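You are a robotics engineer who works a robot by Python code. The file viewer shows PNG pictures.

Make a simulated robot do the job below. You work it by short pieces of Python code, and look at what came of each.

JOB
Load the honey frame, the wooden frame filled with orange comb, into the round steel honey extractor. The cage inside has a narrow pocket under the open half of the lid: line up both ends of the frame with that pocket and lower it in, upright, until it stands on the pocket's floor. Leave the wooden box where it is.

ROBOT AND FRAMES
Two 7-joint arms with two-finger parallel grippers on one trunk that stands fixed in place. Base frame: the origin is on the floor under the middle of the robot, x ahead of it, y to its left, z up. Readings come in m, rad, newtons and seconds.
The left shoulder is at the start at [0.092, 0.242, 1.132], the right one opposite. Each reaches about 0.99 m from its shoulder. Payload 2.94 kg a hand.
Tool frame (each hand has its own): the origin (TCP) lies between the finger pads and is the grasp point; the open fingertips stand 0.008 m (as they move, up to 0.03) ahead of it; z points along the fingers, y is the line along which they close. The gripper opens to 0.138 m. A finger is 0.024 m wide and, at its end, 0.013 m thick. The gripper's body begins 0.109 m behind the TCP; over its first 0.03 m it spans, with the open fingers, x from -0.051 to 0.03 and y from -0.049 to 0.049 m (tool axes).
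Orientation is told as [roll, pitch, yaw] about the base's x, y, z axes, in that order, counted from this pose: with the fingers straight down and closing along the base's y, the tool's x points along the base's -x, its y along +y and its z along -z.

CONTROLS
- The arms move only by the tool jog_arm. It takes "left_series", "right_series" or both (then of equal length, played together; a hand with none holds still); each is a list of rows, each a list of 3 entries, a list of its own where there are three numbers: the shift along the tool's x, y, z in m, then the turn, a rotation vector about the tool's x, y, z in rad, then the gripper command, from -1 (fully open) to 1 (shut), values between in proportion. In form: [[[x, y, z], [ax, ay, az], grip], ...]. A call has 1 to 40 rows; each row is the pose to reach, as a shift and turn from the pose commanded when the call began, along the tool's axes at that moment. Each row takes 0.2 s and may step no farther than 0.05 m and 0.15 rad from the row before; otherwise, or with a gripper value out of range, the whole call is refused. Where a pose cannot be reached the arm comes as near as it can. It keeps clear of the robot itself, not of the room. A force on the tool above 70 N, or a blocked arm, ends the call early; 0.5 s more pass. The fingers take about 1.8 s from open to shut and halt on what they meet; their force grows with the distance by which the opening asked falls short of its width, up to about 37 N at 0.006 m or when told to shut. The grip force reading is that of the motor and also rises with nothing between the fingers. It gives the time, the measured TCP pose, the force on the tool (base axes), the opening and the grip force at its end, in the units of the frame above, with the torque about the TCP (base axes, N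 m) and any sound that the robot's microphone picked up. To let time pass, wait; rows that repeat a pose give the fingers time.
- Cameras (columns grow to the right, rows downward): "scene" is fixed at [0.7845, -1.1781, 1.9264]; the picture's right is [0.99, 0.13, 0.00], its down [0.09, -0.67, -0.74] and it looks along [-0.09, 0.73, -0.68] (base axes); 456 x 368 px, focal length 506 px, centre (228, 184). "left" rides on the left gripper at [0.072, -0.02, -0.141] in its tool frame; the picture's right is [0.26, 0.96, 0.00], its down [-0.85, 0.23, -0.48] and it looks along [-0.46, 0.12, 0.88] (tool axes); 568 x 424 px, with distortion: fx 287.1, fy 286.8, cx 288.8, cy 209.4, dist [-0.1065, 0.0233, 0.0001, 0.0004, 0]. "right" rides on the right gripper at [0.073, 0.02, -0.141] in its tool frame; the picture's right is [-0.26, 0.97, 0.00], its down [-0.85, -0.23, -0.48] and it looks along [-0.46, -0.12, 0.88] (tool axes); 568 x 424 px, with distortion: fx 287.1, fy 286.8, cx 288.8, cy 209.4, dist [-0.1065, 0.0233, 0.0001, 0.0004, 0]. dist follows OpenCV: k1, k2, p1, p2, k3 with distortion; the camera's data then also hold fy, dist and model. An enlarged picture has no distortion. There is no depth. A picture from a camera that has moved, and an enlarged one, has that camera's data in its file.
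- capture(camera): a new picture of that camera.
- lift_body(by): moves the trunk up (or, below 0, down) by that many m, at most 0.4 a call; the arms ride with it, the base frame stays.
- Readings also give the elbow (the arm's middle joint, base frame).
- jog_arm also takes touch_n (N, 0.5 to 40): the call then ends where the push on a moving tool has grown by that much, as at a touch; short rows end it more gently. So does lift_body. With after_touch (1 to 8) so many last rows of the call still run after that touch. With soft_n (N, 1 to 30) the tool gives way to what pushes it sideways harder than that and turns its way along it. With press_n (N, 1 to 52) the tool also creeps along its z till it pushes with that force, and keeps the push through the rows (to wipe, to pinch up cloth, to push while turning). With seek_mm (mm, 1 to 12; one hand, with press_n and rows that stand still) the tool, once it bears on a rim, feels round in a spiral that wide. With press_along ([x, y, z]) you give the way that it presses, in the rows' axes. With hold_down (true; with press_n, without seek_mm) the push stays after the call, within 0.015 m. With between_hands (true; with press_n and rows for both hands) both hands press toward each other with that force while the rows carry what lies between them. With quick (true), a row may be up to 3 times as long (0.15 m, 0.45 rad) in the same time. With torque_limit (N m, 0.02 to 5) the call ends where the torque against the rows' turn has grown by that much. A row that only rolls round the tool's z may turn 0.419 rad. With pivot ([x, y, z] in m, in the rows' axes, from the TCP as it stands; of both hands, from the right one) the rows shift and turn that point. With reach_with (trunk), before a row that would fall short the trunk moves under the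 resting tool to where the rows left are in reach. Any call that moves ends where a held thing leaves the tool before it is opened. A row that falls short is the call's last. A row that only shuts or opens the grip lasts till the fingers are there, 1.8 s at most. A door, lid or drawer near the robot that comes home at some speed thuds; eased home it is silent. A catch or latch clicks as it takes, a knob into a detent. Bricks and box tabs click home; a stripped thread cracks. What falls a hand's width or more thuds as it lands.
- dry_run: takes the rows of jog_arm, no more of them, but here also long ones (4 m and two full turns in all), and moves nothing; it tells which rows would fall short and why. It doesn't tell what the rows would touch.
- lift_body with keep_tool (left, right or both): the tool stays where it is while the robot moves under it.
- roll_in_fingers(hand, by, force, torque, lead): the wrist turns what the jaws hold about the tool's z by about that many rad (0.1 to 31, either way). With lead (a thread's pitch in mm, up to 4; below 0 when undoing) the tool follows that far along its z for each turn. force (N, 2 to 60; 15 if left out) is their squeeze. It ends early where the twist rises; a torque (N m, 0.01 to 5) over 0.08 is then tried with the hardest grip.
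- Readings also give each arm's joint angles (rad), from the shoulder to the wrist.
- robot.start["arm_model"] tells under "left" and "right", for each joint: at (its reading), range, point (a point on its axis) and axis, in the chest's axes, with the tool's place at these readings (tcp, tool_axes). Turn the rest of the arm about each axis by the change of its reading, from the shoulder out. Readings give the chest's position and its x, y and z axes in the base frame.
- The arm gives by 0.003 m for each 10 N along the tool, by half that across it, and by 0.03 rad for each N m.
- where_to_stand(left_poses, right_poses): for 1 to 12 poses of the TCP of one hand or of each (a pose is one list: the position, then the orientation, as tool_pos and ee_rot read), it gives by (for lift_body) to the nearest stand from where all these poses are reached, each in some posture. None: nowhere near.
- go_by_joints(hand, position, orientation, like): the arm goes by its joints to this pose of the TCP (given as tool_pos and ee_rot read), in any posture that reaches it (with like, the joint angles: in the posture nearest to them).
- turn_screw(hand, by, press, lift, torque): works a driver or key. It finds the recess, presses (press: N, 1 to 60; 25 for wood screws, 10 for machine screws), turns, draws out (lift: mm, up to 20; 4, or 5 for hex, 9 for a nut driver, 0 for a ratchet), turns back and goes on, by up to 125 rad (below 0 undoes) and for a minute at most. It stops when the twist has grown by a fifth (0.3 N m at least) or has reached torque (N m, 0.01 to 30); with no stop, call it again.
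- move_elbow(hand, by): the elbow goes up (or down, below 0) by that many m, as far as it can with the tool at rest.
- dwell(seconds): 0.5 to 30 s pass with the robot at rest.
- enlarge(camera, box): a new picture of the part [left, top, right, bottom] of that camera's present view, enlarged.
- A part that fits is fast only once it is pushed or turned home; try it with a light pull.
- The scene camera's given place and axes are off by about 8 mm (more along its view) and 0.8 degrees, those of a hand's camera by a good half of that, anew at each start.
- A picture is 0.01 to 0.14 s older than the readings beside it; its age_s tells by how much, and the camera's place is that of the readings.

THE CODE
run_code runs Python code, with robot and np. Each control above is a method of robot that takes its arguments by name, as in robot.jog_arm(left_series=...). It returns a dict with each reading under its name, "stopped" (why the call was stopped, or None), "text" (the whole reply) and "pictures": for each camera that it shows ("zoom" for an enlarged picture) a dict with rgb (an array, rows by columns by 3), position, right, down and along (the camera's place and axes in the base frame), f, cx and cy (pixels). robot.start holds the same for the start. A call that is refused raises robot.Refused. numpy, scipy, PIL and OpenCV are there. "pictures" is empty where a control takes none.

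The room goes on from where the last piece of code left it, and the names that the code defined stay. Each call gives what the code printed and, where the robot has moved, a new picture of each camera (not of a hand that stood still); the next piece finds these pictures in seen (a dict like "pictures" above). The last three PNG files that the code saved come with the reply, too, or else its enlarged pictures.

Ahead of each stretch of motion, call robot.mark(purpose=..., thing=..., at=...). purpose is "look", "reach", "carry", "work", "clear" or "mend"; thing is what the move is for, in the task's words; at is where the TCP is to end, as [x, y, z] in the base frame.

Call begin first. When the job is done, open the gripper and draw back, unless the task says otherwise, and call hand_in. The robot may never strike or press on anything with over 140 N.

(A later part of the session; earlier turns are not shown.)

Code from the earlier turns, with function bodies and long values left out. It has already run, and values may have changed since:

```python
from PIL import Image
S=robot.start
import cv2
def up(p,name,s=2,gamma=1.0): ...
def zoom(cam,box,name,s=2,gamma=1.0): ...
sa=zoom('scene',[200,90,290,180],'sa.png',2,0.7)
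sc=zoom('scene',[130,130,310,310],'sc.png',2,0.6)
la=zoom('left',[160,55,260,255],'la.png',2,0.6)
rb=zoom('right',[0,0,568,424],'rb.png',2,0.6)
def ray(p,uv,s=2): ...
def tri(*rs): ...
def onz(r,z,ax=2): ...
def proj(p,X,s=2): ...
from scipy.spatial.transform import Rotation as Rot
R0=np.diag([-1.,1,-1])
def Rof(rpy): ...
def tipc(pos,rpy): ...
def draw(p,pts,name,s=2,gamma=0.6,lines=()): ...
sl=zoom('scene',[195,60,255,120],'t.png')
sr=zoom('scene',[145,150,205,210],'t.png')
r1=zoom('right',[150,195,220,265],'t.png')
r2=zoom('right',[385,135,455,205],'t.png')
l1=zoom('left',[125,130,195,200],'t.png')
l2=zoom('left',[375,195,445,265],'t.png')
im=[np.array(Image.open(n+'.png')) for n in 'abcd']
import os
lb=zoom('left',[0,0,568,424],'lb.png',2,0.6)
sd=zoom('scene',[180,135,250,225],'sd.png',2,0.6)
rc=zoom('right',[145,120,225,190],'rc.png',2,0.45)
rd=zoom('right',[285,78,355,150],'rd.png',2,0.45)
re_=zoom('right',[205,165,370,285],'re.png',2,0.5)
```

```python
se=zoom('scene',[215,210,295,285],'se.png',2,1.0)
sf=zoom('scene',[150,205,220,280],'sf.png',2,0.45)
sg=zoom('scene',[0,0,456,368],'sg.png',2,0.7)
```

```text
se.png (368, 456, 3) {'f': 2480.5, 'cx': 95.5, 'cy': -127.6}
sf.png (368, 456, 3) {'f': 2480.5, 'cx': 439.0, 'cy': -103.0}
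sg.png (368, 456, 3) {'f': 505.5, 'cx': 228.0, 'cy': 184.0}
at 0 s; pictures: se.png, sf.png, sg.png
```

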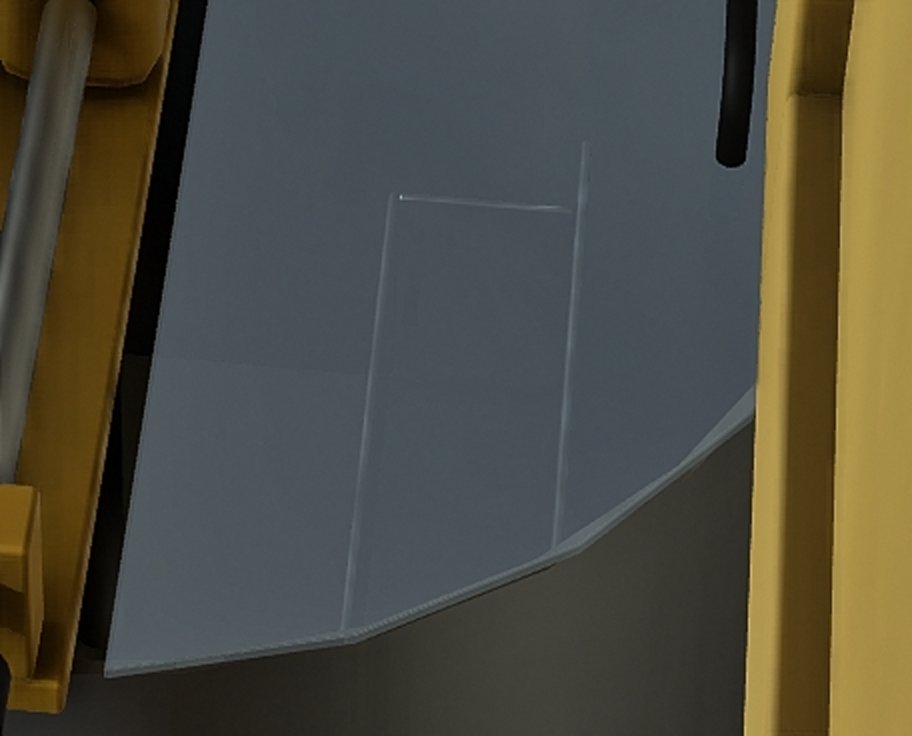

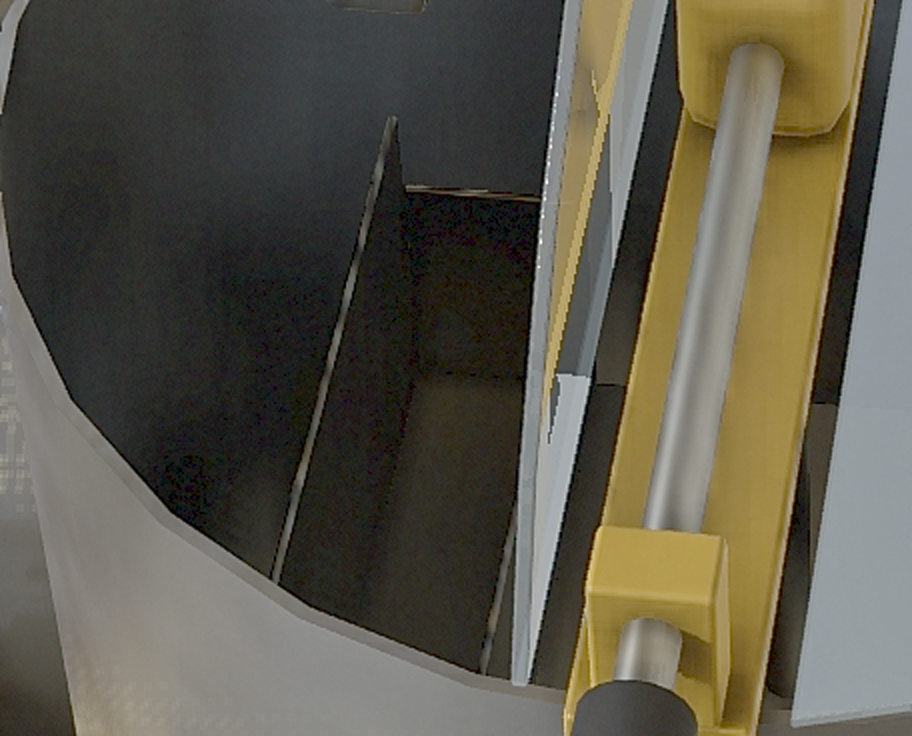

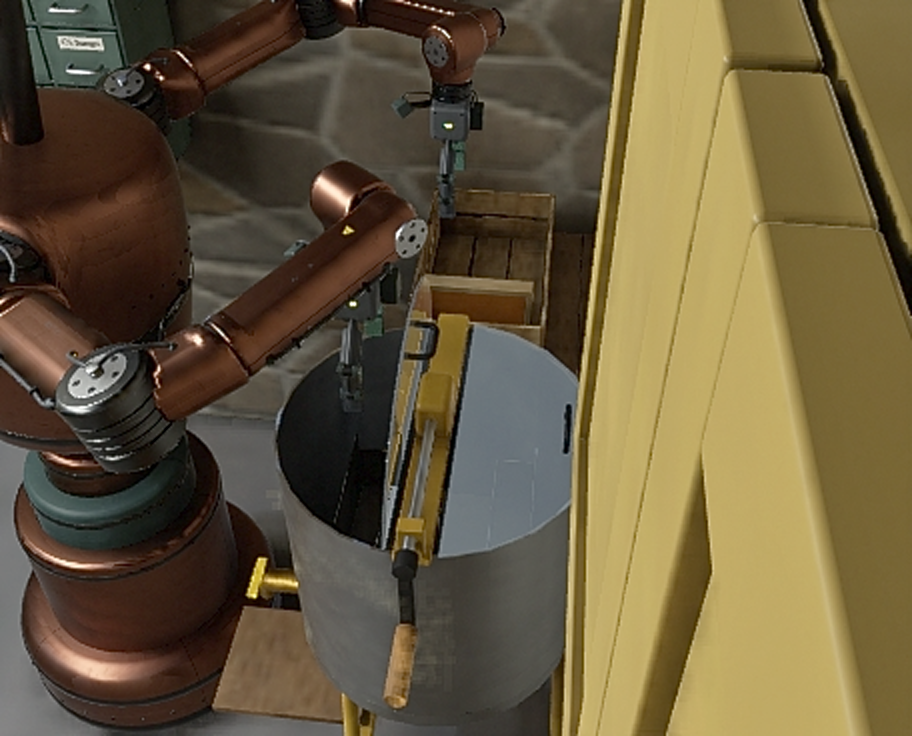

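```python
from scipy.optimize import least_squares
def corr(p,c):
    # c: 6-vector in camera axes (shift, rotvec)
    Rc=np.array([p['right'],p['down'],p['along']]).T
    R2=Rc@Rot.from_rotvec(c[3:]).as_matrix()
    q=dict(p); q['position']=np.array(p['position'])+Rc@c[:3]; q['right'],q['down'],q['along']=R2.T
    return q
P0=dict(a=.012,b=.069,c=.008,c2=-.025, cx=.645,cy=-.26,psi=0,ri=.075,ro=.125,hl=.105,zt=.82,zh=.845,zf=.72,
        fx=.65,fy=.2,fpsi=0,fL=.093,fW=.016,fz=.858,fb=.72, bx0=.53,bx1=.77,by0=.145,by1=.5,bz=.82,bpsi=0)
names=list(P0)
TL=(np.array(S['left_tool_pos']),Rof(S['left_ee_rot']));TR=(np.array(S['right_tool_pos']),Rof(S['right_ee_rot']))
def rz(a): return Rot.from_rotvec([0,0,a]).as_matrix()
def cage(q,x,y,z): return np.array([q['cx'],q['cy'],0])+rz(q['psi'])@np.array([x,y,z])
def frm(q,x,y,z): return np.array([q['fx'],q['fy'],0])+rz(q['fpsi'])@np.array([x*q['fL'],y*q['fW'],z])
def boxp(q,x,y): return np.array([.65,.3,0])+rz(q['bpsi'])@(np.array([q[x],q[y],q['bz']])-[.65,.3,0])
def tl(T,v): return T[0]+T[1]@np.array(v)
def obs(q):
    a,b,c,c2=q['a'],q['b'],q['c'],q['c2'];ri,ro,hl,zt,zh,zf=[q[k] for k in('ri','ro','hl','zt','zh','zf')]
    O=[('right',r1,1,(242,108),tl(TR,[a,-b,c]),3),('right',r1,1,(336,291),tl(TR,[-a,-b,c]),3),('right',r1,1,(101,295),tl(TR,[a,-b,c2]),4),
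    ('right',r2,1,(183,146),tl(TR,[a,b,c]),3),('right',r2,1,(198,366),tl(TR,[-a,b,c]),3),('right',r2,1,(347,270),tl(TR,[a,b,c2]),4),
    ('left',l1,1,(375,120),tl(TL,[a,-b,c]),3),('left',l1,1,(207,240),tl(TL,[a,-b,c2]),4),
    ('left',l2,1,(245,74),tl(TL,[a,b,c]),3),('left',l2,1,(148,259),tl(TL,[-a,b,c]),3),('left',l2,1,(396,262),tl(TL,[a,b,c2]),4),
    ('scene',sr,2,(551,217),tl(TR,[a,b,c]),3),('scene',sr,2,(657,225),tl(TR,[-a,b,c]),3),('scene',sl,2,(541,311),tl(TL,[-a,b,c]),3),
    ('scene',sr,2,(479,688),tl(TR,[0,-b-.011,c-.001]),8),('scene',sl,2,(437,602),tl(TL,[0,-b-.011,c-.001]),8),
    ('right',rc,2,(157,299),cage(q,-ro,-hl,zh),4),('right',rd,2,(671,190),cage(q,-ro,hl,zh),4),('scene',sf,2,(393,117),cage(q,-ro,hl,zh),2),
    ('right',rc,2,(505,691),cage(q,-ri,-hl,zt),4),('right',rd,2,(735,683),cage(q,-ri,hl,zt),4),
    ('right',rc,2,(553,55),cage(q,-ro-.0015,-hl,zf-.003),8),('right',rd,2,(555,79),cage(q,-ro-.0015,hl,zf-.003),8),
    ('right',re_,2,(101,677),cage(q,ri,-hl,zt),3),('right',re_,2,(1023,479),cage(q,ri,hl,zt),3),('scene',se,2,(392,192),cage(q,ri,hl,zt),2),
    ('scene',se,2,(586,142),cage(q,ro,hl,zh),2),
    ('right',re_,2,(170,478),cage(q,ri-.0015,-hl,zf),5),('right',re_,2,(957,297),cage(q,ri-.0015,hl,zf),5),
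    ('scene',sf,2,(405,188),cage(q,-ro+.0015,hl-.0015,zt),2),('scene',sf,2,(417,372),cage(q,-ro+.0015,hl-.003,zf),5),
    ('right',re_,2,(471,137),cage(q,0,0,zf),5),
    ('scene',sa,2,(192,386),frm(q,-1,1,q['fz']),2),('scene',sa,2,(634,417),frm(q,1,1,q['fz']),2),('scene',sa,2,(632,460),frm(q,1,-1,q['fz']),2),
    ('left',la,2,(497,77),frm(q,-1,-1,q['fz']),2),('left',la,2,(643,115),frm(q,-1,1,q['fz']),2),('left',la,2,(433,772),frm(q,1,-1,q['fz']),2),('left',la,2,(541,795),frm(q,1,1,q['fz']),2),
    ('left',la,2,(726,90),frm(q,-1,1,q['fb']),4),('left',la,2,(637,588),frm(q,1,1,q['fb']),6),
    ('left',lb,2,(345,86),boxp(q,'bx0','by0'),2),('left',lb,2,(1017,291),boxp(q,'bx0','by1'),2),('scene',sa,2,(236,31),boxp(q,'bx0','by1'),3),
    ('left',la,2,(331,736),boxp(q,'bx1','by0'),3),('scene',sa,2,(682,607),boxp(q,'bx1','by0'),3),('scene',sa,2,(722,59),boxp(q,'bx1','by1'),3)]
    Ls=[('scene',sf,2,(275,580),cage(q,-ro,-hl,zh),cage(q,-ro,hl,zh),2),('scene',sf,2,(483,670),cage(q,-ri,-hl,zt),cage(q,-ri,hl,zt),2),
    ('scene',se,2,(345,627),cage(q,ri,-hl,zt),cage(q,ri,hl,zt),2),('scene',se,2,(556,545),cage(q,ro,-hl,zh),cage(q,ro,hl,zh),2)]
    return O,Ls
extra=[]
def unpack(x): return dict(zip(names,x[18:])),{'scene':x[:6],'left':x[6:12],'right':x[12:18]}
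def res(x,verbose=False):
    q,C=unpack(x);O,Ls=obs(q);r=[]
    for f in extra:
        o2,l2_=f(q);O=O+o2;Ls=Ls+l2_
    for cam,p,s,uv,X,sg_ in O:
        e=(proj(corr(p,C[cam]),X,s)-uv); r+=list(e/sg_)
        if verbose and np.abs(e/sg_).max()>1.3: print(cam,uv,e.round(1))
    for cam,p,s,uv,A,B,sg_ in Ls:
        pc=corr(p,C[cam]);a=proj(pc,A,s);b=proj(pc,B,s);d=(b-a)/np.linalg.norm(b-a);w=np.array(uv)-a;e=d[0]*w[1]-d[1]*w[0];r.append(e/sg_)
        if verbose and abs(e/sg_)>1.3: print('line',cam,uv,round(e,1))
    r+=list(C['scene']/np.array([.006,.006,.01,.008,.008,.008]))
    for k in('left','right'): r+=list(C[k]/np.array([.003,.003,.004,.005,.005,.005]))
    r+=[(q['a']-.012)/.001,(q['b']-.069)/.0007,(q['c']-.008)/.001]
    return np.array(r)
def fit(x0=None):
    global X,Q,CC
    if x0 is None: x0=np.r_[np.zeros(18),[P0[k] for k in names]]
    so=least_squares(res,x0,x_scale=0.01);X=so.x;Q,CC=unpack(X);sd_=np.sqrt(np.diag(np.linalg.inv(so.jac.T@so.jac)))
    print('cost',so.cost,len(so.fun));res(X,True)
    print({k:v.round(4).tolist() for k,v in CC.items()})
    print(', '.join(f'{k}={Q[k]:.4f}±{s:.4f}' for k,s in zip(names,sd_[18:])))
fit()
```

```text
cost 22.271763966328827 119
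right (347, 270) [-4.8  9.4]
left (375, 120) [-2.  -4.1]
{'scene': [-0.0019, 0.0032, 0.0035, 0.0011, 0.0082, 0.0094], 'left': [-0.0019, 0.0008, -0.0012, -0.0017, 0.0001, -0.0024], 'right': [-0.0025, -0.0023, -0.0052, 0.0054, -0.0007, -0.0062]}
a=0.0120±0.0001, b=0.0690±0.0004, c=0.0082±0.0009, c2=-0.0257±0.0010, cx=0.6489±0.0007, cy=-0.2684±0.0007, psi=-0.0006±0.0018, ri=0.0762±0.0004, ro=0.1330±0.0006, hl=0.1091±0.0006, zt=0.8073±0.0020, zh=0.8375±0.0018, zf=0.7224±0.0028, fx=0.6606±0.0006, fy=0.1997±0.0006, fpsi=0.0041±0.0032, fL=0.0940±0.0004, fW=0.0157±0.0002, fz=0.8556±0.0013, fb=0.7144±0.0050, bx0=0.5410±0.0009, bx1=0.7799±0.0012, by0=0.1392±0.0010, by1=0.5563±0.0025, bz=0.8162±0.0018, bpsi=0.0030±0.0029
at 0 s; pictures: none, as the robot has not moved
```

```python
cs=lambda p:corr(p,CC['scene']); cr=lambda p:corr(p,CC['right']); cl=lambda p:corr(p,CC['left'])
c0=np.array([Q['cx'],Q['cy']])
for z in (0.9,0.92,0.93,0.94,0.95,0.96):
    a=[np.linalg.norm(onz(ray(cs(sc),uv),z)[:2]-c0) for uv in [(122,370),(130,420),(155,470),(192,520),(250,560),(130,315),(200,215)]]
    b=[np.linalg.norm(onz(ray(cr(rb),uv),z)[:2]-c0) for uv in [(90,440),(100,345),(142,252),(220,180),(335,122),(462,97),(600,108),(735,155),(840,230)]]
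    print(z,np.round(a,3),np.round(b,3))
for z in (0.92,0.93,0.94,0.95):
    print(z,'lid',onz(ray(cs(sf),(513,686)),z),onz(ray(cs(sf),(529,686)),z),onz(ray(cr(re_),(0,787)),z),onz(ray(cr(re_),(1136,549)),z), 'closed',onz(ray(cs(se),(105,676)),z),onz(ray(cs(sd),(639,220)),z))
for y in (-0.2684,):
    print('lid top',onz(ray(cs(sd),(352,265)),y,1),onz(ray(cs(sd),(355,240)),y,1),onz(ray(cs(sd),(360,210)),y,1),'handle',onz(ray(cs(sd),(362,283)),y,1))
for uv in [(421,29),(398,68),(372,170),(335,350),(283,735)]:
    print(uv,onz(ray(cs(sd),uv),0.612,0),onz(ray(cs(sd),uv),0.62,0))
```

```text
0.9 [0.228 0.211 0.194 0.18  0.166 0.246 0.278] [0.28  0.261 0.245 0.23  0.218 0.212 0.209 0.213 0.222]
0.92 [0.22  0.207 0.194 0.185 0.175 0.234 0.259] [0.259 0.245 0.234 0.222 0.214 0.21  0.208 0.211 0.217]
0.93 [0.216 0.206 0.194 0.188 0.18  0.229 0.25 ] [0.249 0.237 0.228 0.219 0.212 0.209 0.207 0.209 0.214]
0.94 [0.213 0.204 0.195 0.191 0.185 0.223 0.241] [0.239 0.23  0.223 0.215 0.21  0.208 0.207 0.208 0.212]
0.95 [0.21  0.204 0.197 0.195 0.19  0.218 0.232] [0.23  0.223 0.218 0.212 0.209 0.207 0.206 0.207 0.21 ]
0.96 [0.208 0.203 0.199 0.198 0.196 0.214 0.223] [0.22  0.216 0.213 0.209 0.207 0.206 0.205 0.206 0.208]
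0.92 lid [ 0.6024 -0.4278  0.92  ] [ 0.6063 -0.4273  0.92  ] [ 0.6638 -0.3449  0.92  ] [ 0.6645 -0.1549  0.92  ] closed [ 0.6732 -0.4318  0.92  ] [0.6721 0.0151 0.92  ]
0.93 lid [ 0.6042 -0.4352  0.93  ] [ 0.6081 -0.4348  0.93  ] [ 0.6562 -0.3388  0.93  ] [ 0.6568 -0.1564  0.93  ] closed [ 0.6743 -0.4392  0.93  ] [0.6733 0.0032 0.93  ]
0.94 lid [ 0.606  -0.4427  0.94  ] [ 0.6099 -0.4423  0.94  ] [ 0.6486 -0.3327  0.94  ] [ 0.6492 -0.1579  0.94  ] closed [ 0.6754 -0.4467  0.94  ] [ 0.6744 -0.0088  0.94  ]
0.95 lid [ 0.6078 -0.4502  0.95  ] [ 0.6116 -0.4498  0.95  ] [ 0.641  -0.3267  0.95  ] [ 0.6416 -0.1594  0.95  ] closed [ 0.6765 -0.4541  0.95  ] [ 0.6755 -0.0207  0.95  ]
lid top [ 0.614  -0.2684  1.1328] [ 0.6152 -0.2684  1.1425] [ 0.6171 -0.2684  1.1541] handle [ 0.6167 -0.2684  1.1261]
(421, 29) [ 0.612  -0.1147  1.1032] [ 0.62   -0.1646  1.1416]
(398, 68) [ 0.612  -0.1626  1.1241] [ 0.62   -0.2103  1.1615]
(372, 170) [ 0.612  -0.2169  1.1268] [ 0.62   -0.262   1.1641]
(335, 350) [ 0.612  -0.2912  1.1194] [ 0.62   -0.3328  1.157 ]
(283, 735) [ 0.612  -0.3979  1.069 ] [ 0.62   -0.4345  1.109 ]
at 0 s; pictures: none, as the robot has not moved
```

```python
sw=zoom('scene',[130,65,230,175],'sw.png',2,0.6)
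sx=zoom('scene',[170,0,270,90],'sx.png',2,0.6)
AM=S['arm_model']
def fk(hand,q,chest_p=None,chest_ax=None):
    m=AM[hand]; cp=np.array(S['chest position'] if chest_p is None else chest_p); ca=np.array(S['chest axes'] if chest_ax is None else chest_ax).T
    R=np.eye(3);t=np.zeros(3);P=[];A=[]
    for i in range(7):
        p=R@np.array(m['point'][i])+t;a=R@np.array(m['axis'][i]);a/=np.linalg.norm(a);P.append(p);A.append(a)
        Ri=Rot.from_rotvec(a*(q[i]-m['at'][i])).as_matrix();R=Ri@R;t=Ri@(t-p)+p
    tcp=R@np.array(m['tcp'])+t;T=R@np.array(m['tool_axes']).T
    return np.array([cp+ca@p for p in P]),np.array([ca@a for a in A]),cp+ca@tcp,ca@T
for h,p,n in(('right',sw,'sw.png'),('left',sx,'sx.png')):
    P,A,t,T=fk(h,AM[h]['at']);print(h,P.round(3),A.round(3),t.round(4),T.round(3),sep='\n')
    pts=[P[5]+A[5]*k for k in (-.1,-.05,0,.05,.1)]+[P[5]-np.array([0,0,k]) for k in (.05,.1,.15)]
    draw(cs(p),pts,n,lines=[(P[5]-A[5]*.1,P[5]+A[5]*.1),(P[4],P[5]),(P[5],t)])
```

```text
sw.png (368, 456, 3) {'f': 1691.2, 'cx': 388.6, 'cy': 398.1}
sx.png (368, 456, 3) {'f': 2067.1, 'cx': 260.7, 'cy': 752.4}
right
[[ 0.068 -0.176  1.111]
 [ 0.092 -0.243  1.13 ]
 [ 0.166 -0.325  1.15 ]
 [ 0.361 -0.496  1.203]
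 [ 0.453 -0.433  1.233]
 [ 0.549 -0.214  1.283]
 [ 0.549 -0.214  1.228]]
[[ 0.039 -0.955  0.293]
 [-0.076 -0.295 -0.952]
 [ 0.659 -0.732  0.174]
 [-0.288 -0.031  0.957]
 [ 0.623  0.753  0.212]
 [-0.771  0.637  0.002]
 [-0.001  0.002 -1.   ]]
[ 0.5486 -0.214   1.0256]
[[-1.     0.001 -0.001]
 [ 0.001  1.     0.002]
 [ 0.001  0.002 -1.   ]]
left
[[0.068 0.174 1.111]
 [0.092 0.241 1.131]
 [0.161 0.327 1.154]
 [0.344 0.509 1.209]
 [0.452 0.472 1.226]
 [0.607 0.285 1.248]
 [0.607 0.285 1.193]]
[[-0.039 -0.955 -0.293]
 [ 0.053 -0.295  0.954]
 [-0.607 -0.768 -0.204]
 [ 0.187  0.111 -0.976]
 [-0.819  0.566 -0.092]
 [ 0.569  0.823 -0.   ]
 [-0.     0.     1.   ]]
[0.6072 0.2848 0.9905]
[[-1.    -0.001  0.   ]
 [-0.001  1.    -0.   ]
 [-0.    -0.    -1.   ]]
at 0 s; pictures: sw.png, sx.png
```

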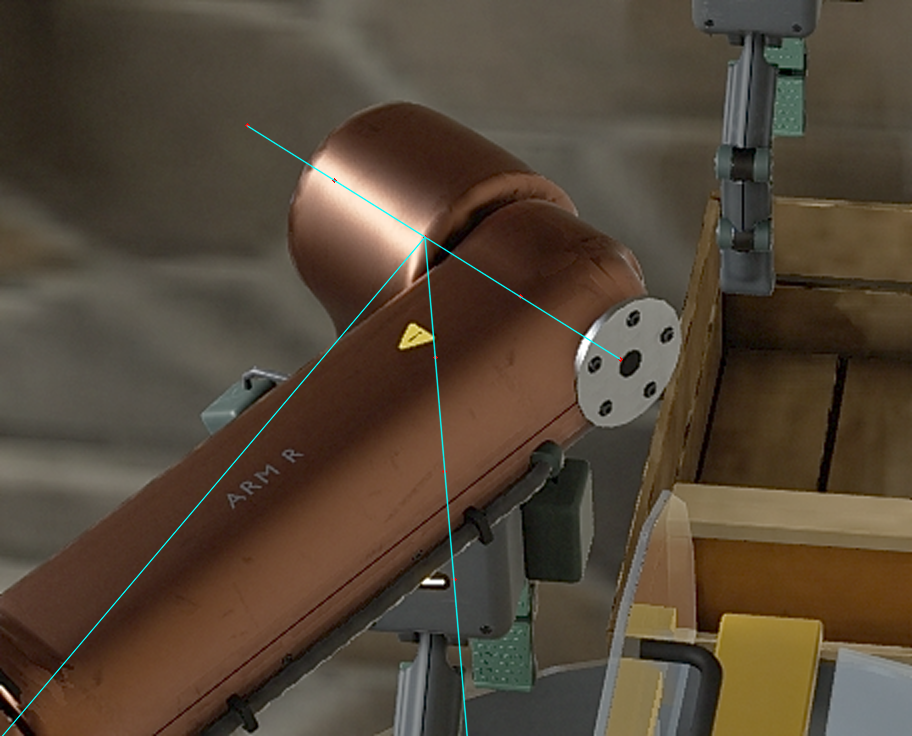

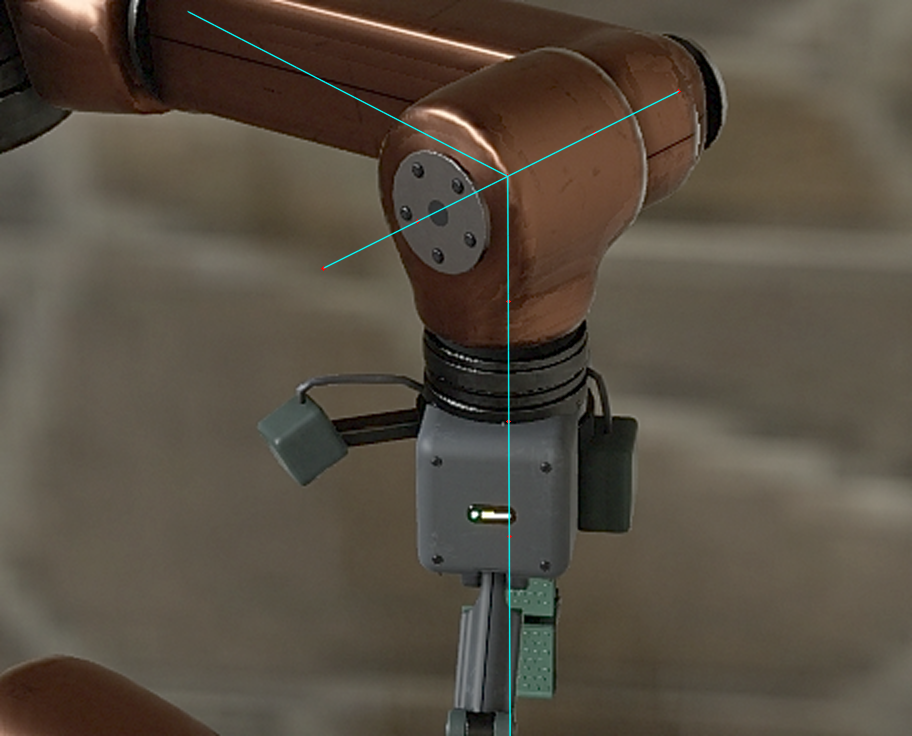

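```python
def rel(p0,R0_,p,R,g):
    return [list(map(float,R0_.T@(np.array(p)-p0))),list(map(float,Rot.from_matrix(R0_.T@R).as_rotvec())),float(g)]
for tgt in ([0.66,0.2,0.855],[0.66,0.2,0.92],[0.645,0.2,0.855]):
    r=robot.dry_run(right_series=[rel(*TR,[0.53,-0.02,1.03],Rof([0,0,0]),-1),rel(*TR,[0.63,0.18,0.96],Rof([0,0,0]),-1),rel(*TR,tgt,Rof([0,0,0]),-1)],
                left_series=[rel(*TL,[0.5,0.42,1.02],Rof([0,0,0]),-1)]+[rel(*TL,[0.42,0.48,1.02],Rof([0,0,0]),-1)]*2)
    print({k:v for k,v in r.items() if k!='pictures'})
print(robot.where_to_stand(right_poses=[[0.66,0.2,0.855,0,0,0]])['text'])
print(robot.where_to_stand(right_poses=[[0.66,0.2,0.855,0,0,0],[0.66,0.2,1.0,0,0,0],[0.544,-0.268,1.14,0,0,-1.571],[0.544,-0.268,0.855,0,0,-1.571]])['text'])
def ik(hand,p,R,q0,cp=None,ca=None,elb=None):
    rg=np.array(AM[hand]['range'])
    def f(q):
        P,A,t,T=fk(hand,q,cp,ca)
        r=np.r_[(t-p)*10,Rot.from_matrix(T@R.T).as_rotvec()*2,0.003*(q-q0)]
        if elb is not None: r=np.r_[r,0.1*(P[3]-elb)]
        return r
    so=least_squares(f,np.clip(q0,rg[:,0]+1e-3,rg[:,1]-1e-3),bounds=(rg[:,0],rg[:,1]));return so.x,np.linalg.norm(so.fun[:6])
q0=np.array(AM['right']['at'])
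print(ik('right',np.array([.66,.2,.855]),Rof([0,0,0]),q0))
for dz in (0,0.2,0.3,0.4):
  for z in (0.96,0.855):
    for nm,elb in (('down',[.2,-.3,.8+dz]),('up',[.3,-.3,1.5+dz])):
        cp=np.array(S['chest position'])+[0,0,dz]
        q,e=ik('right',np.array([.544,-.268,z]),Rof([0,0,-np.pi/2]),q0+[0,0,0,0,0,0,1.2],cp,None,np.array(elb))
        P,A,t,T=fk('right',q,cp);print(dz,z,nm,q.round(2),round(e,3),P[3].round(2),A[5].round(2))
```

```text
{'stopped': None, 'text': 'every row is in reach', 'every row is in reach': ''}
{'stopped': None, 'text': 'every row is in reach', 'every row is in reach': ''}
{'stopped': None, 'text': 'every row is in reach', 'every row is in reach': ''}
by: None
by: None
(array([ 1.8181382 , -0.13170201, -1.27809691,  0.17912069, -1.55494443,
        1.53802919, -2.47785223]), np.float64(9.294169100154264e-05))
0 0.96 down [ 1.14  1.09 -0.53  1.73 -1.67  2.01 -0.78] 0.001 [ 0.35 -0.52  1.07] [-0.71  0.7  -0.  ]
0 0.96 up [ 2.49  1.18 -2.57  1.79 -0.86  1.02 -1.08] 0.0 [ 0.29 -0.45  1.38] [-0.47  0.88 -0.  ]
0 0.855 down [ 0.87  0.93 -0.38  1.77 -1.94  2.01 -0.87] 0.0 [ 0.32 -0.5   0.98] [-0.65  0.76 -0.  ]
0 0.855 up [ 2.29  1.1  -2.57  1.8  -0.94  0.8  -1.03] 0.0 [ 0.34 -0.44  1.34] [-0.52  0.86 -0.  ]
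0.2 0.96 down [ 0.66  0.73 -0.24  1.75 -2.24  2.01 -1.04] 0.0 [ 0.29 -0.47  1.09] [-0.51  0.86 -0.  ]
0.2 0.96 up [ 2.09  0.99 -2.57  1.75 -0.99  0.62 -0.99] 0.0 [ 0.39 -0.42  1.49] [-0.55  0.83 -0.  ]
0.2 0.855 down [ 0.46  0.38  0.03  1.7  -2.74  2.01 -1.41] 0.0 [ 0.23 -0.37  0.99] [-0.16  0.99 -0.  ]
0.2 0.855 up [ 1.87  0.86 -2.57  1.62 -0.99  0.46 -0.97] 0.0 [ 0.43 -0.4   1.41] [-0.56  0.83 -0.  ]
0.3 0.96 down [ 0.47  0.4   0.01  1.7  -2.71  2.01 -1.38] 0.0 [ 0.23 -0.38  1.1 ] [-0.19  0.98 -0.  ]
0.3 0.96 up [ 1.88  0.86 -2.57  1.63 -1.    0.47 -0.97] 0.0 [ 0.42 -0.4   1.52] [-0.56  0.83 -0.  ]
0.3 0.855 down [ 0.39  0.29  0.04  1.52 -2.86  1.78 -1.51] 0.0 [ 0.2  -0.34  1.07] [-0.06  1.   -0.  ]
0.3 0.855 up [ 1.66  0.72 -2.57  1.43 -0.92  0.36 -1.04] 0.0 [ 0.44 -0.37  1.43] [-0.51  0.86 -0.  ]
0.4 0.96 down [ 0.39  0.29  0.05  1.53 -2.86  1.79 -1.51] 0.0 [ 0.2  -0.34  1.17] [-0.06  1.   -0.  ]
0.4 0.96 up [ 1.67  0.73 -2.57  1.44 -0.93  0.36 -1.03] 0.0 [ 0.44 -0.37  1.53] [-0.51  0.86 -0.  ]
0.4 0.855 down [ 0.39  0.28 -0.02  1.24 -2.86  1.49 -1.53] 0.0 [ 0.2  -0.34  1.17] [-0.04  1.   -0.  ]
0.4 0.855 up [ 1.44  0.59 -2.57  1.17 -0.73  0.31 -1.22] 0.0 [ 0.44 -0.35  1.43] [-0.34  0.94 -0.  ]
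at 0 s; pictures: scene
```

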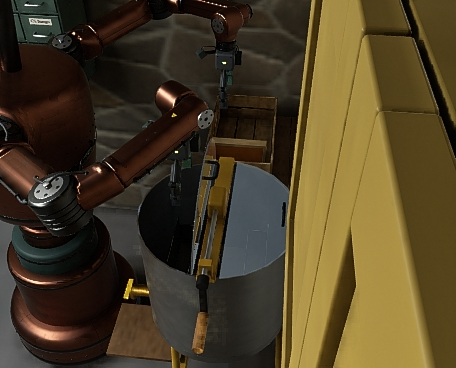

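```python
for uv in [(810,65),(755,200),(742,615),(770,695)]: print('wall',onz(ray(cl(lb),uv),0))
print('table far',onz(ray(cl(lb),(735,615)),0.705),onz(ray(cs(sa),(800,218)),0.705))
print('bar under',onz(ray(cs(sa),(600,479)),Q['fy']-Q['fW'],1),onz(ray(cl(la),(645,162)),Q['fy']+Q['fW'],1))
Lp=[0.64,0.42,1.02]
for tilt in (0,-0.12):
  for path in ([[0.66,0.2,0.85],[0.66,0.2,0.98]],[[0.67,0.2,0.85],[0.67,0.2,0.98]],[[0.68,0.2,0.85],[0.68,0.2,0.98]],[[0.70,0.2,0.85],[0.70,0.2,0.98]]):
    rows=[rel(*TR,[0.53,-0.02,1.03],Rof([0,0,0]),-1),rel(*TR,[0.63,0.18,0.96],Rof([0,tilt,0]),-1)]+[rel(*TR,p,Rof([0,tilt,0]),-1) for p in path]
    rows+=[rel(*TR,[0.53,0.0,1.14],Rof([0,tilt,-1.571]),-1),rel(*TR,[0.544,-0.268,1.14],Rof([0,tilt,-1.571]),-1)]
    r=robot.dry_run(right_series=rows,left_series=[rel(*TL,Lp,Rof([0,0,0]),-1)]*len(rows));print(tilt,path,r['text'])
print(Rof([0,-0.12,0])[:,2])
for tilt in (0,-0.12,-0.2):
 print(tilt,ik('right',np.array([.66,.2,.855]),Rof([0,tilt,0]),q0)[0].round(2),ik('right',np.array([.66,.2,.98]),Rof([0,tilt,0]),q0)[0].round(2))
 for dz in (0.3,0.4):
  for z in (0.96,0.855):
        cp=np.array(S['chest position'])+[0,0,dz]
        q,e=ik('right',np.array([.544,-.268,z]),Rof([0,tilt,-np.pi/2]),q0+[0,0,0,0,0,0,1.2],cp,None,np.array([.2,-.3,.8+dz]))
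        P,A,t,T=fk('right',q,cp);print(' ',dz,z,q.round(2),round(e,3),P[3].round(2),P[5].round(3),A[5].round(2))
```

```text
wall [0.295  0.6486 0.    ]
wall [0.5353 0.6491 0.    ]
wall [1.7001 1.1455 0.    ]
wall [2.0672 1.423  0.    ]
table far [0.9781 0.59   0.705 ] [0.8249 0.5874 0.705 ]
bar under [0.7425 0.184  0.8456] [0.577  0.2153 0.8453]
0 [[0.66, 0.2, 0.85], [0.66, 0.2, 0.98]] every row is in reach
0 [[0.67, 0.2, 0.85], [0.67, 0.2, 0.98]] right hand would fall short: row 4 (row 4: joint 3 at its end (1 is at the shoulder); short by 0.076 m and 0.0 rad; another posture of the arm reaches the last pose; with reach_with the robot looks for a place from which the rows are in reach)
0 [[0.68, 0.2, 0.85], [0.68, 0.2, 0.98]] right hand would fall short: row 3, 4 (row 3: joint 4 at its end (1 is at the shoulder); short by 0.021 m and 0.0 rad; another posture of the arm reaches the last pose; with reach_with the robot looks for a place from which the rows are in reach)
0 [[0.7, 0.2, 0.85], [0.7, 0.2, 0.98]] right hand would fall short: row 3, 4, 5 (row 3: joint 4 at its end (1 is at the shoulder); short by 0.045 m and 0.0 rad; another posture of the arm reaches the last pose; with reach_with the robot looks for a place from which the rows are in reach)
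-0.12 [[0.66, 0.2, 0.85], [0.66, 0.2, 0.98]] every row is in reach
-0.12 [[0.67, 0.2, 0.85], [0.67, 0.2, 0.98]] every row is in reach
-0.12 [[0.68, 0.2, 0.85], [0.68, 0.2, 0.98]] every row is in reach
-0.12 [[0.7, 0.2, 0.85], [0.7, 0.2, 0.98]] right hand would fall short: row 4 (row 4: joint 3 at its end (1 is at the shoulder); short by 0.065 m and 0.0 rad; another posture of the arm reaches the last pose; with reach_with the robot looks for a place from which the rows are in reach)
[ 0.11971221  0.         -0.99280864]
0 [ 1.82 -0.13 -1.28  0.18 -1.55  1.54 -2.48] [ 2.09 -0.11 -2.57  0.16 -0.14  1.62 -2.56]
  0.3 0.96 [ 0.47  0.4   0.01  1.7  -2.71  2.01 -1.38] 0.0 [ 0.23 -0.38  1.1 ] [ 0.544 -0.268  1.217] [-0.19  0.98 -0.  ]
  0.3 0.855 [ 0.39  0.29  0.04  1.52 -2.86  1.78 -1.51] 0.0 [ 0.2  -0.34  1.07] [ 0.544 -0.268  1.112] [-0.06  1.   -0.  ]
  0.4 0.96 [ 0.39  0.29  0.05  1.53 -2.86  1.79 -1.51] 0.0 [ 0.2  -0.34  1.17] [ 0.544 -0.268  1.217] [-0.06  1.   -0.  ]
  0.4 0.855 [ 0.39  0.28 -0.02  1.24 -2.86  1.49 -1.53] 0.0 [ 0.2  -0.34  1.17] [ 0.544 -0.268  1.112] [-0.04  1.   -0.  ]
-0.12 [ 1.78  0.01 -1.3   0.54 -1.64  1.46 -2.26] [ 1.96  0.04 -1.25  0.47 -1.55  1.61 -2.31]
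  0.3 0.96 [ 0.52  0.48 -0.14  1.7  -2.7   2.01 -1.26] 0.0 [ 0.25 -0.4   1.11] [ 0.544 -0.237  1.215] [-0.3   0.95 -0.11]
  0.3 0.855 [ 0.43  0.36 -0.12  1.52 -2.86  1.78 -1.37] 0.0 [ 0.22 -0.37  1.08] [ 0.544 -0.237  1.11 ] [-0.2   0.97 -0.12]
  0.4 0.96 [ 0.43  0.37 -0.12  1.53 -2.86  1.79 -1.37] 0.0 [ 0.22 -0.37  1.18] [ 0.544 -0.237  1.215] [-0.2   0.97 -0.12]
  0.4 0.855 [ 0.44  0.35 -0.21  1.24 -2.86  1.49 -1.36] 0.0 [ 0.22 -0.36  1.18] [ 0.544 -0.237  1.11 ] [-0.21  0.97 -0.12]
-0.2 [ 1.78  0.06 -1.31  0.68 -1.71  1.42 -2.15] [ 1.95  0.1  -1.26  0.63 -1.61  1.57 -2.21]
  0.3 0.96 [ 0.56  0.53 -0.26  1.69 -2.69  2.01 -1.17] 0.0 [ 0.26 -0.41  1.13] [ 0.544 -0.217  1.212] [-0.39  0.9  -0.18]
  0.3 0.855 [ 0.46  0.41 -0.23  1.51 -2.86  1.79 -1.28] 0.0 [ 0.23 -0.38  1.09] [ 0.544 -0.217  1.107] [-0.29  0.94 -0.19]
  0.4 0.96 [ 0.46  0.41 -0.23  1.52 -2.86  1.8  -1.28] 0.0 [ 0.23 -0.38  1.19] [ 0.544 -0.217  1.212] [-0.29  0.94 -0.19]
  0.4 0.855 [ 0.48  0.38 -0.33  1.22 -2.86  1.5  -1.26] 0.0 [ 0.24 -0.36  1.19] [ 0.544 -0.217  1.107] [-0.31  0.93 -0.19]
at 0 s; pictures: scene
```

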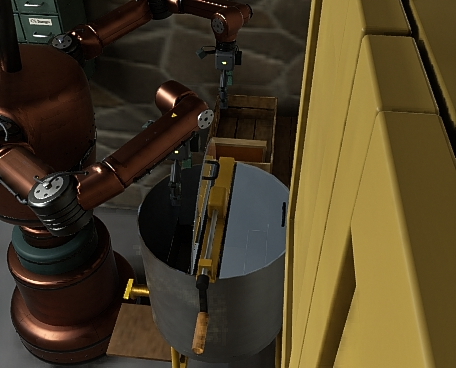

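```python
from scipy.interpolate import CubicSpline, PchipInterpolator
TILT=-0.08
cmd={'right':(TR[0].copy(),TR[1].copy()),'left':(TL[0].copy(),TL[1].copy())}
def gcmd(gap): return 1-2*gap/0.138
def ease(t,a=0.25):
    t=np.clip(t,0,1);v=1/(1-a)
    return np.where(t<a,v*t*t/(2*a),np.where(t>1-a,1-v*(1-t)**2/(2*a),v*(t-a/2)))
def path(W,n,m=None):
    W=np.array(W,float);d=np.r_[0,np.cumsum(np.maximum(np.linalg.norm(np.diff(W[:,:3],axis=0),axis=1),0.3*np.linalg.norm(np.diff(W[:,3:6],axis=0),axis=1))+1e-6)]
    sp=PchipInterpolator(d/d[-1],W);return sp(ease(np.arange(1,n+1)/(m or n)))
def rows_of(h,P): return [rel(*cmd[h],w[:3],Rof(w[3:6]),np.clip(w[6],-1,1)) for w in P]
def show(r,h='right'):
    global last;last=r
    print('stopped',r['stopped'],'t',r['t'])
    for k in r:
        if k.startswith(h) or k.startswith('chest') or k.startswith('trunk') or 'sound' in k: print(' ',k,r[k])
    P,A,t,T=fk(h,r[h+'_joint angles'],r['chest position'],r['chest axes']);print('  wrist',P[5].round(3),'axis',A[5].round(2))
g=gcmd(0.07)
PR=path([[*TR[0],*S['right_ee_rot'],-1],[0.538,-0.10,1.036,0,-0.01,0,-0.8],[0.565,0.04,1.028,0,-0.04,0,-0.35],[0.632,0.165,0.98,0,TILT,0.004,g],[0.657,0.2,0.93,0,TILT,0.004,g]],16)
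PL=path([[*TL[0],*S['left_ee_rot'],-1],[0.66,0.42,1.02,0,0,0,-1]],16,9)
rr,rl=rows_of('right',PR),rows_of('left',PL)
d=robot.dry_run(right_series=rr,left_series=rl);print(d['text'])
if d['text']=='every row is in reach':
    robot.mark(purpose='reach',thing='honey frame',at=[0.66,0.2,0.869])
    r=robot.jog_arm(right_series=rr,left_series=rl);show(r);show(r,'left')
    cmd['right']=(PR[-1,:3],Rof(PR[-1,3:6]));cmd['left']=(PL[-1,:3],Rof(PL[-1,3:6]))
```

```text
every row is in reach
stopped None t 4.5
  right_tool_pos [0.656, 0.199, 0.93]
  right_ee_rot [-0.001, -0.08, 0.008]
  right_wrist_force [-0.2, 0.6, 0.2]
  right_wrist_torque [-0.01, -0.02, 0.03]
  right_finger_gap 0.0704
  right_finger_force 0.0
  right_joint angles [1.887, 0.03, -1.276, 0.492, -1.559, 1.574, -2.307]
  right_elbow [0.4313, -0.0853, 1.1707]
  right joints allow a turn about the tool's z of [5.236, -0.698]
  trunk travel left (down, up) [-0.286, 0.448]
  chest position [0.0483, -0.0003, 1.1159]
  chest axes [[0.9912, 0.0, -0.1322], [0.0, 1.0, -0.0004], [0.1322, 0.0004, 0.9912]]
  wrist [0.635 0.198 1.186] axis [-0.74  0.67 -0.06]
stopped None t 4.5
  left_tool_pos [0.6609, 0.421, 1.0193]
  left_ee_rot [0.0, 0.001, 0.002]
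  left_wrist_force [0.7, -0.1, -0.3]
  left_wrist_torque [0.02, -0.01, -0.01]
  left_finger_gap 0.1378
  left_finger_force 0.0
  left_joint angles [1.639, 1.292, -1.262, 1.108, -1.419, 1.738, -2.948]
  left_elbow [0.3342, 0.5184, 1.2168]
  left joints allow a turn about the tool's z of [0.0, -5.934]
  trunk travel left (down, up) [-0.286, 0.448]
  chest position [0.0483, -0.0003, 1.1159]
  chest axes [[0.9912, 0.0, -0.1322], [0.0, 1.0, -0.0004], [0.1322, 0.0004, 0.9912]]
  wrist [0.661 0.42  1.276] axis [ 0.19  0.98 -0.  ]
at 4 s; pictures: scene, right, left
```

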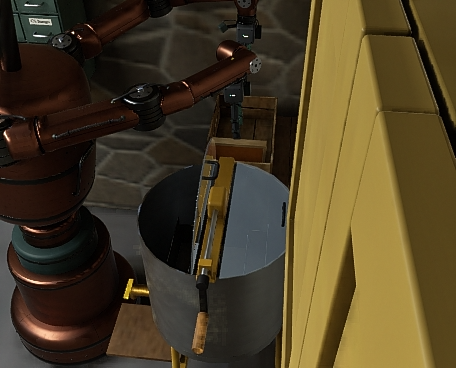

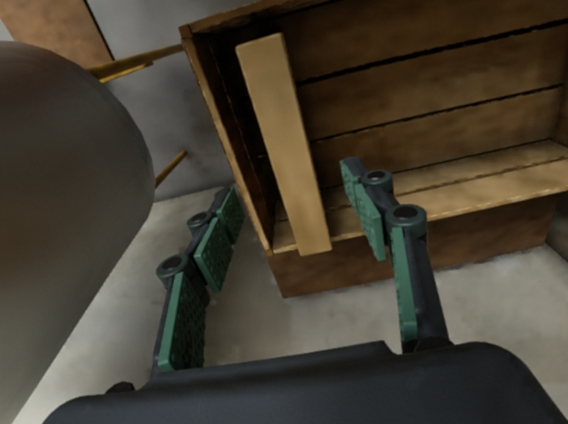

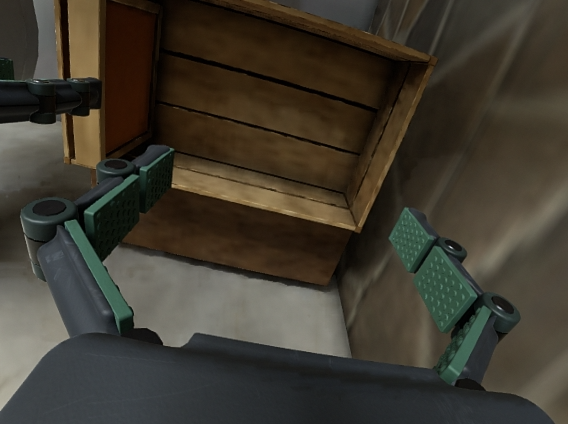

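```python
def boxlines(f):
    L=[]
    for a in (-1,1):
        for b in (-1,1):
            L+=[(f(-1,a,b),f(1,a,b)),(f(a,-1,b),f(a,1,b)),(f(a,b,-1),f(a,b,1))]
    return L
ff=lambda x,y,z:frm(Q,x,y,Q['fz'] if z>0 else Q['fb'])
r3=zoom('right',[200,20,400,270],'r3.png'); l3=zoom('left',[40,0,200,190],'l3.png'); s3=zoom('scene',[205,105,280,170],'s3.png')
T3=(np.array(last['right_tool_pos']),Rof(last['right_ee_rot']))
tips=[tl(T3,[x,y,0.025]) for x in(-.012,.012) for y in (-.0352,.0352)]
cor=[ff(x,y,z) for x in(-1,1) for y in(-1,1) for z in(-1,1)]
draw(cr(r3),tips+cor,'r3.png');draw(cl(l3),tips+cor,'l3.png');draw(cs(s3),tips+cor,'s3.png')
```

```text
r3.png (421, 568, 3) {'f': 458.6, 'cx': 264.6, 'cy': 322.3}
l3.png (421, 568, 3) {'f': 558.3, 'cx': 642.1, 'cy': 459.3}
s3.png (368, 456, 3) {'f': 2862.1, 'cx': 145.9, 'cy': 447.3}
at 4 s; pictures: r3.png, l3.png, s3.png
```

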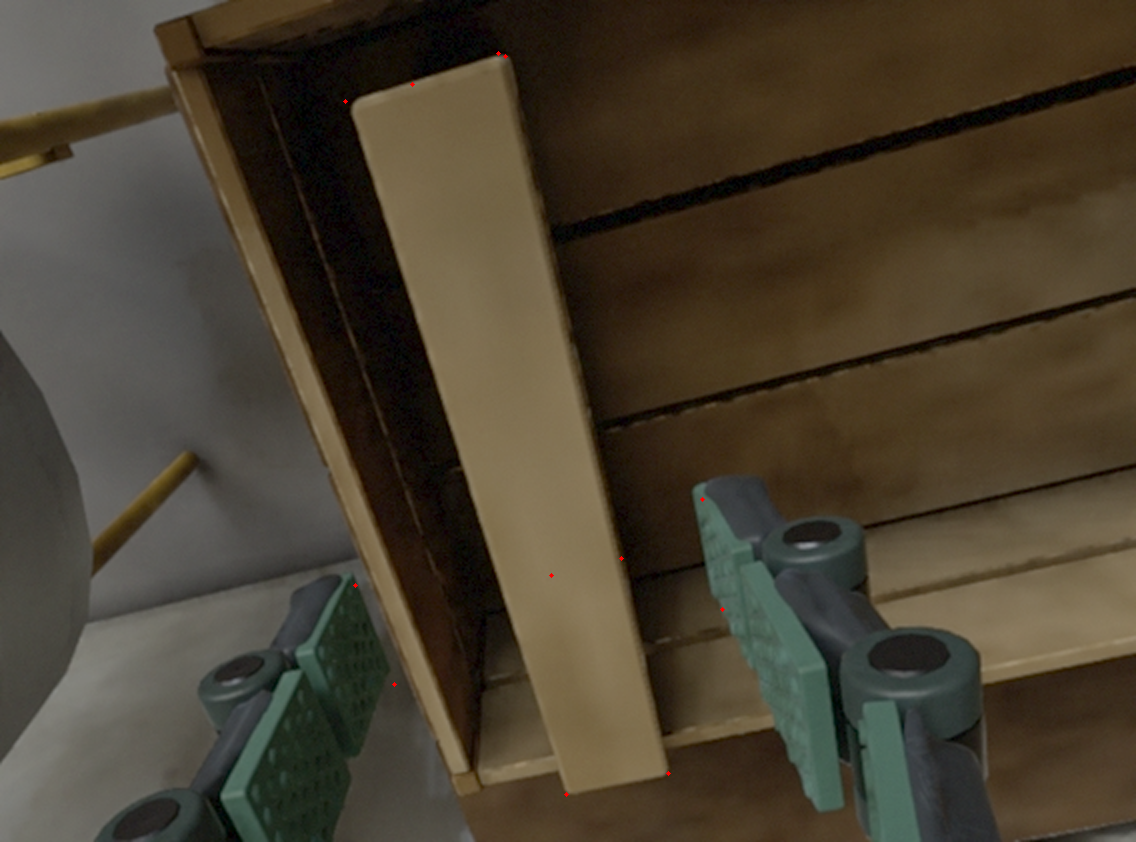

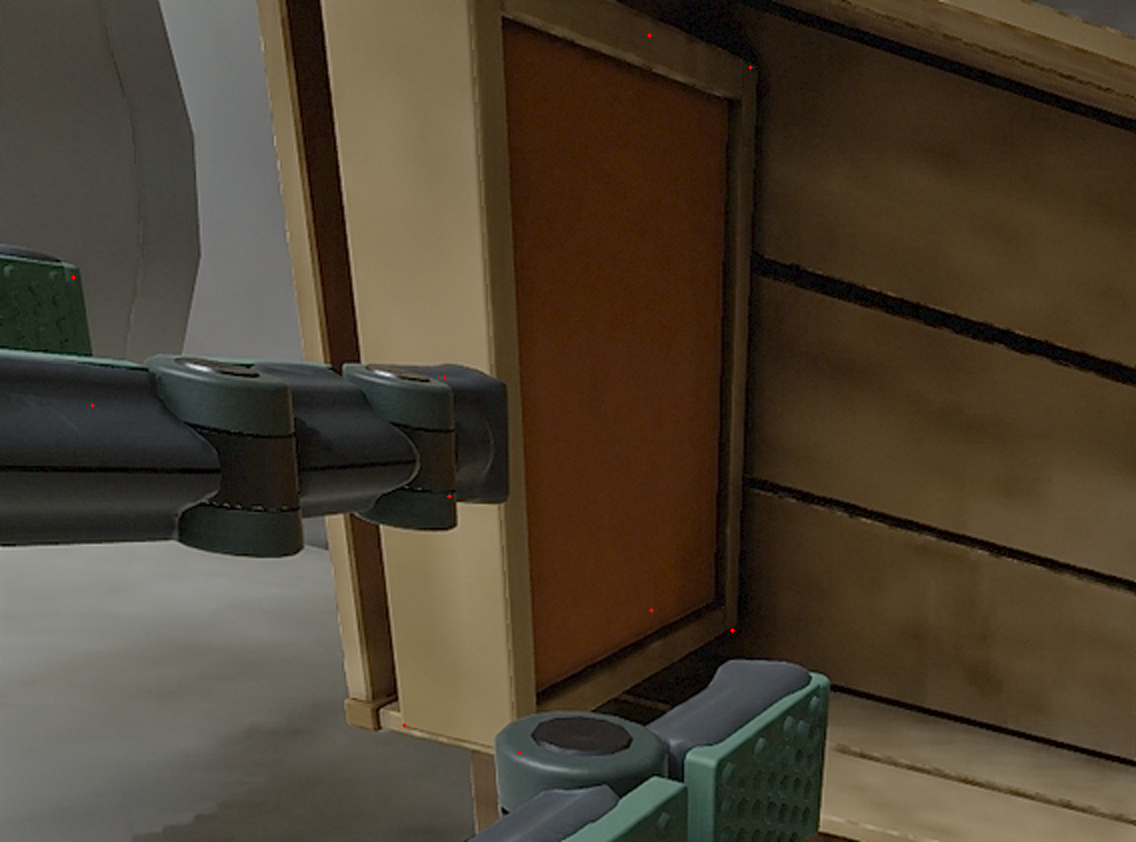

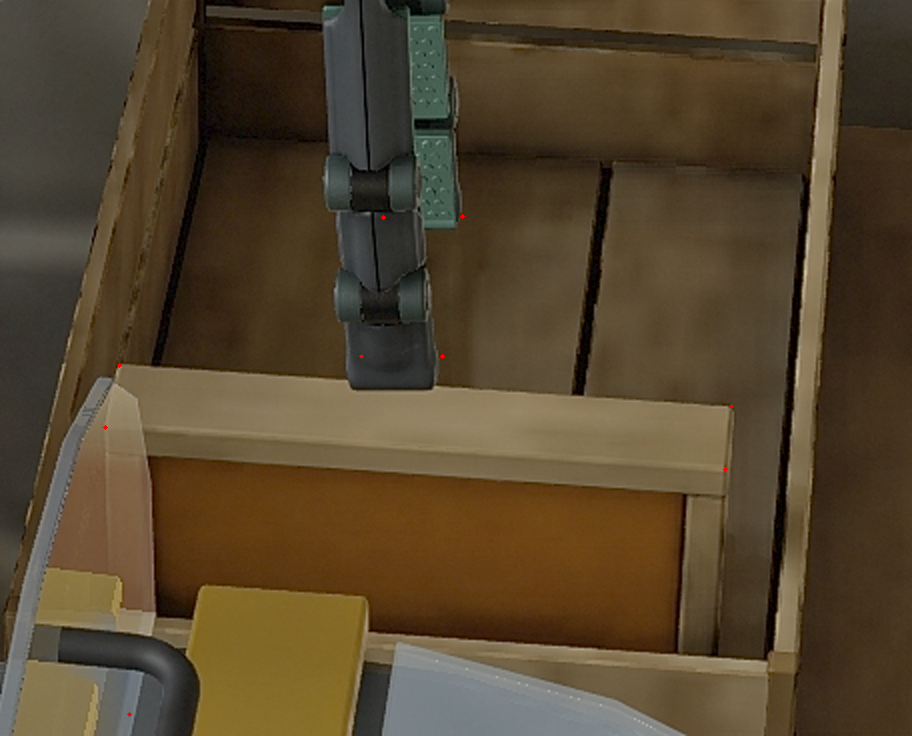

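```python
cur=PR[-1].copy()
def go(P,**kw):
    global cur
    r=robot.jog_arm(right_series=rows_of('right',P),**kw);show(r)
    if r['stopped'] is None: cur=np.array(P[-1]).copy()
    else: print(r['text']); cur=np.r_[r['right_tool_pos'],r['right_ee_rot'],P[-1][6]]
    cmd['right']=(cur[:3].copy(),Rof(cur[3:6]));return r
G=[0.661,0.2008,0.8675,0,TILT,0.0]
P=path([cur,G+[gcmd(0.05)]],5)
P=np.vstack([P,[G+[1]]])
r=go(P)
```

```text
stopped None t 6.8
  right_tool_pos [0.6598, 0.2011, 0.8681]
  right_ee_rot [-0.003, -0.084, -0.002]
  right_wrist_force [1.4, -0.1, 1.2]
  right_wrist_torque [0.0, 0.08, 0.02]
  right_finger_gap 0.0315
  right_finger_force 34.2
  right_joint angles [1.808, -0.014, -1.312, 0.459, -1.587, 1.492, -2.309]
  right_elbow [0.4274, -0.0738, 1.1371]
  right joints allow a turn about the tool's z of [5.236, -0.698]
  trunk travel left (down, up) [-0.286, 0.448]
  chest position [0.0485, -0.0002, 1.1159]
  chest axes [[0.9912, -0.0001, -0.1323], [0.0001, 1.0, -0.0005], [0.1323, 0.0004, 0.9912]]
  wrist [0.639 0.201 1.123] axis [-0.74  0.67 -0.06]
at 7 s; pictures: scene, right
```

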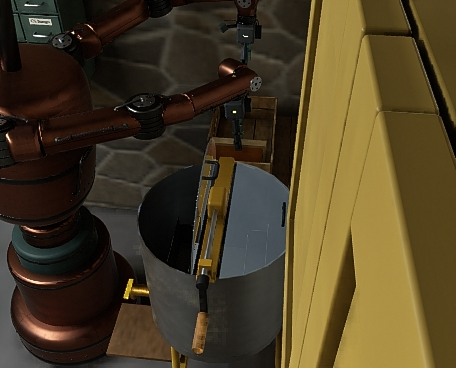

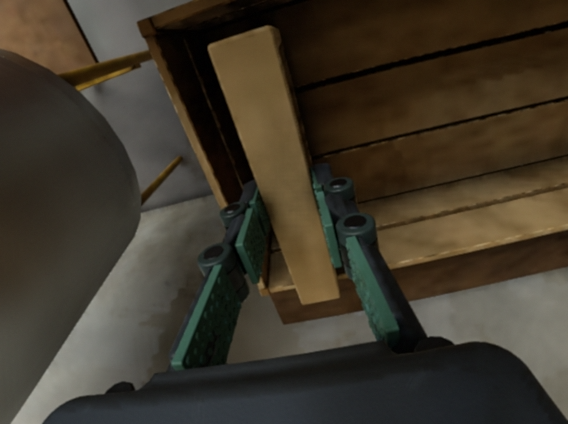

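```python
Tg=(np.array(last['right_tool_pos']),Rof(last['right_ee_rot']))
r4=zoom('right',[170,10,400,320],'r4.png'); l4=zoom('left',[40,0,200,190],'l4.png'); s4=zoom('scene',[205,105,280,170],'s4.png')
tips=[tl(Tg,[x,y,0.03]) for x in(-.012,.012) for y in (-.0158,.0158)]
draw(cr(r4),tips+cor,'r4.png');draw(cl(l4),tips+cor,'l4.png');draw(cs(s4),tips+cor,'s4.png')
```

```text
r4.png (421, 568, 3) {'f': 367.8, 'cx': 289.4, 'cy': 274.2}
l4.png (421, 568, 3) {'f': 558.3, 'cx': 642.1, 'cy': 459.3}
s4.png (368, 456, 3) {'f': 2862.1, 'cx': 145.9, 'cy': 447.3}
at 7 s; pictures: r4.png, l4.png, s4.png
```

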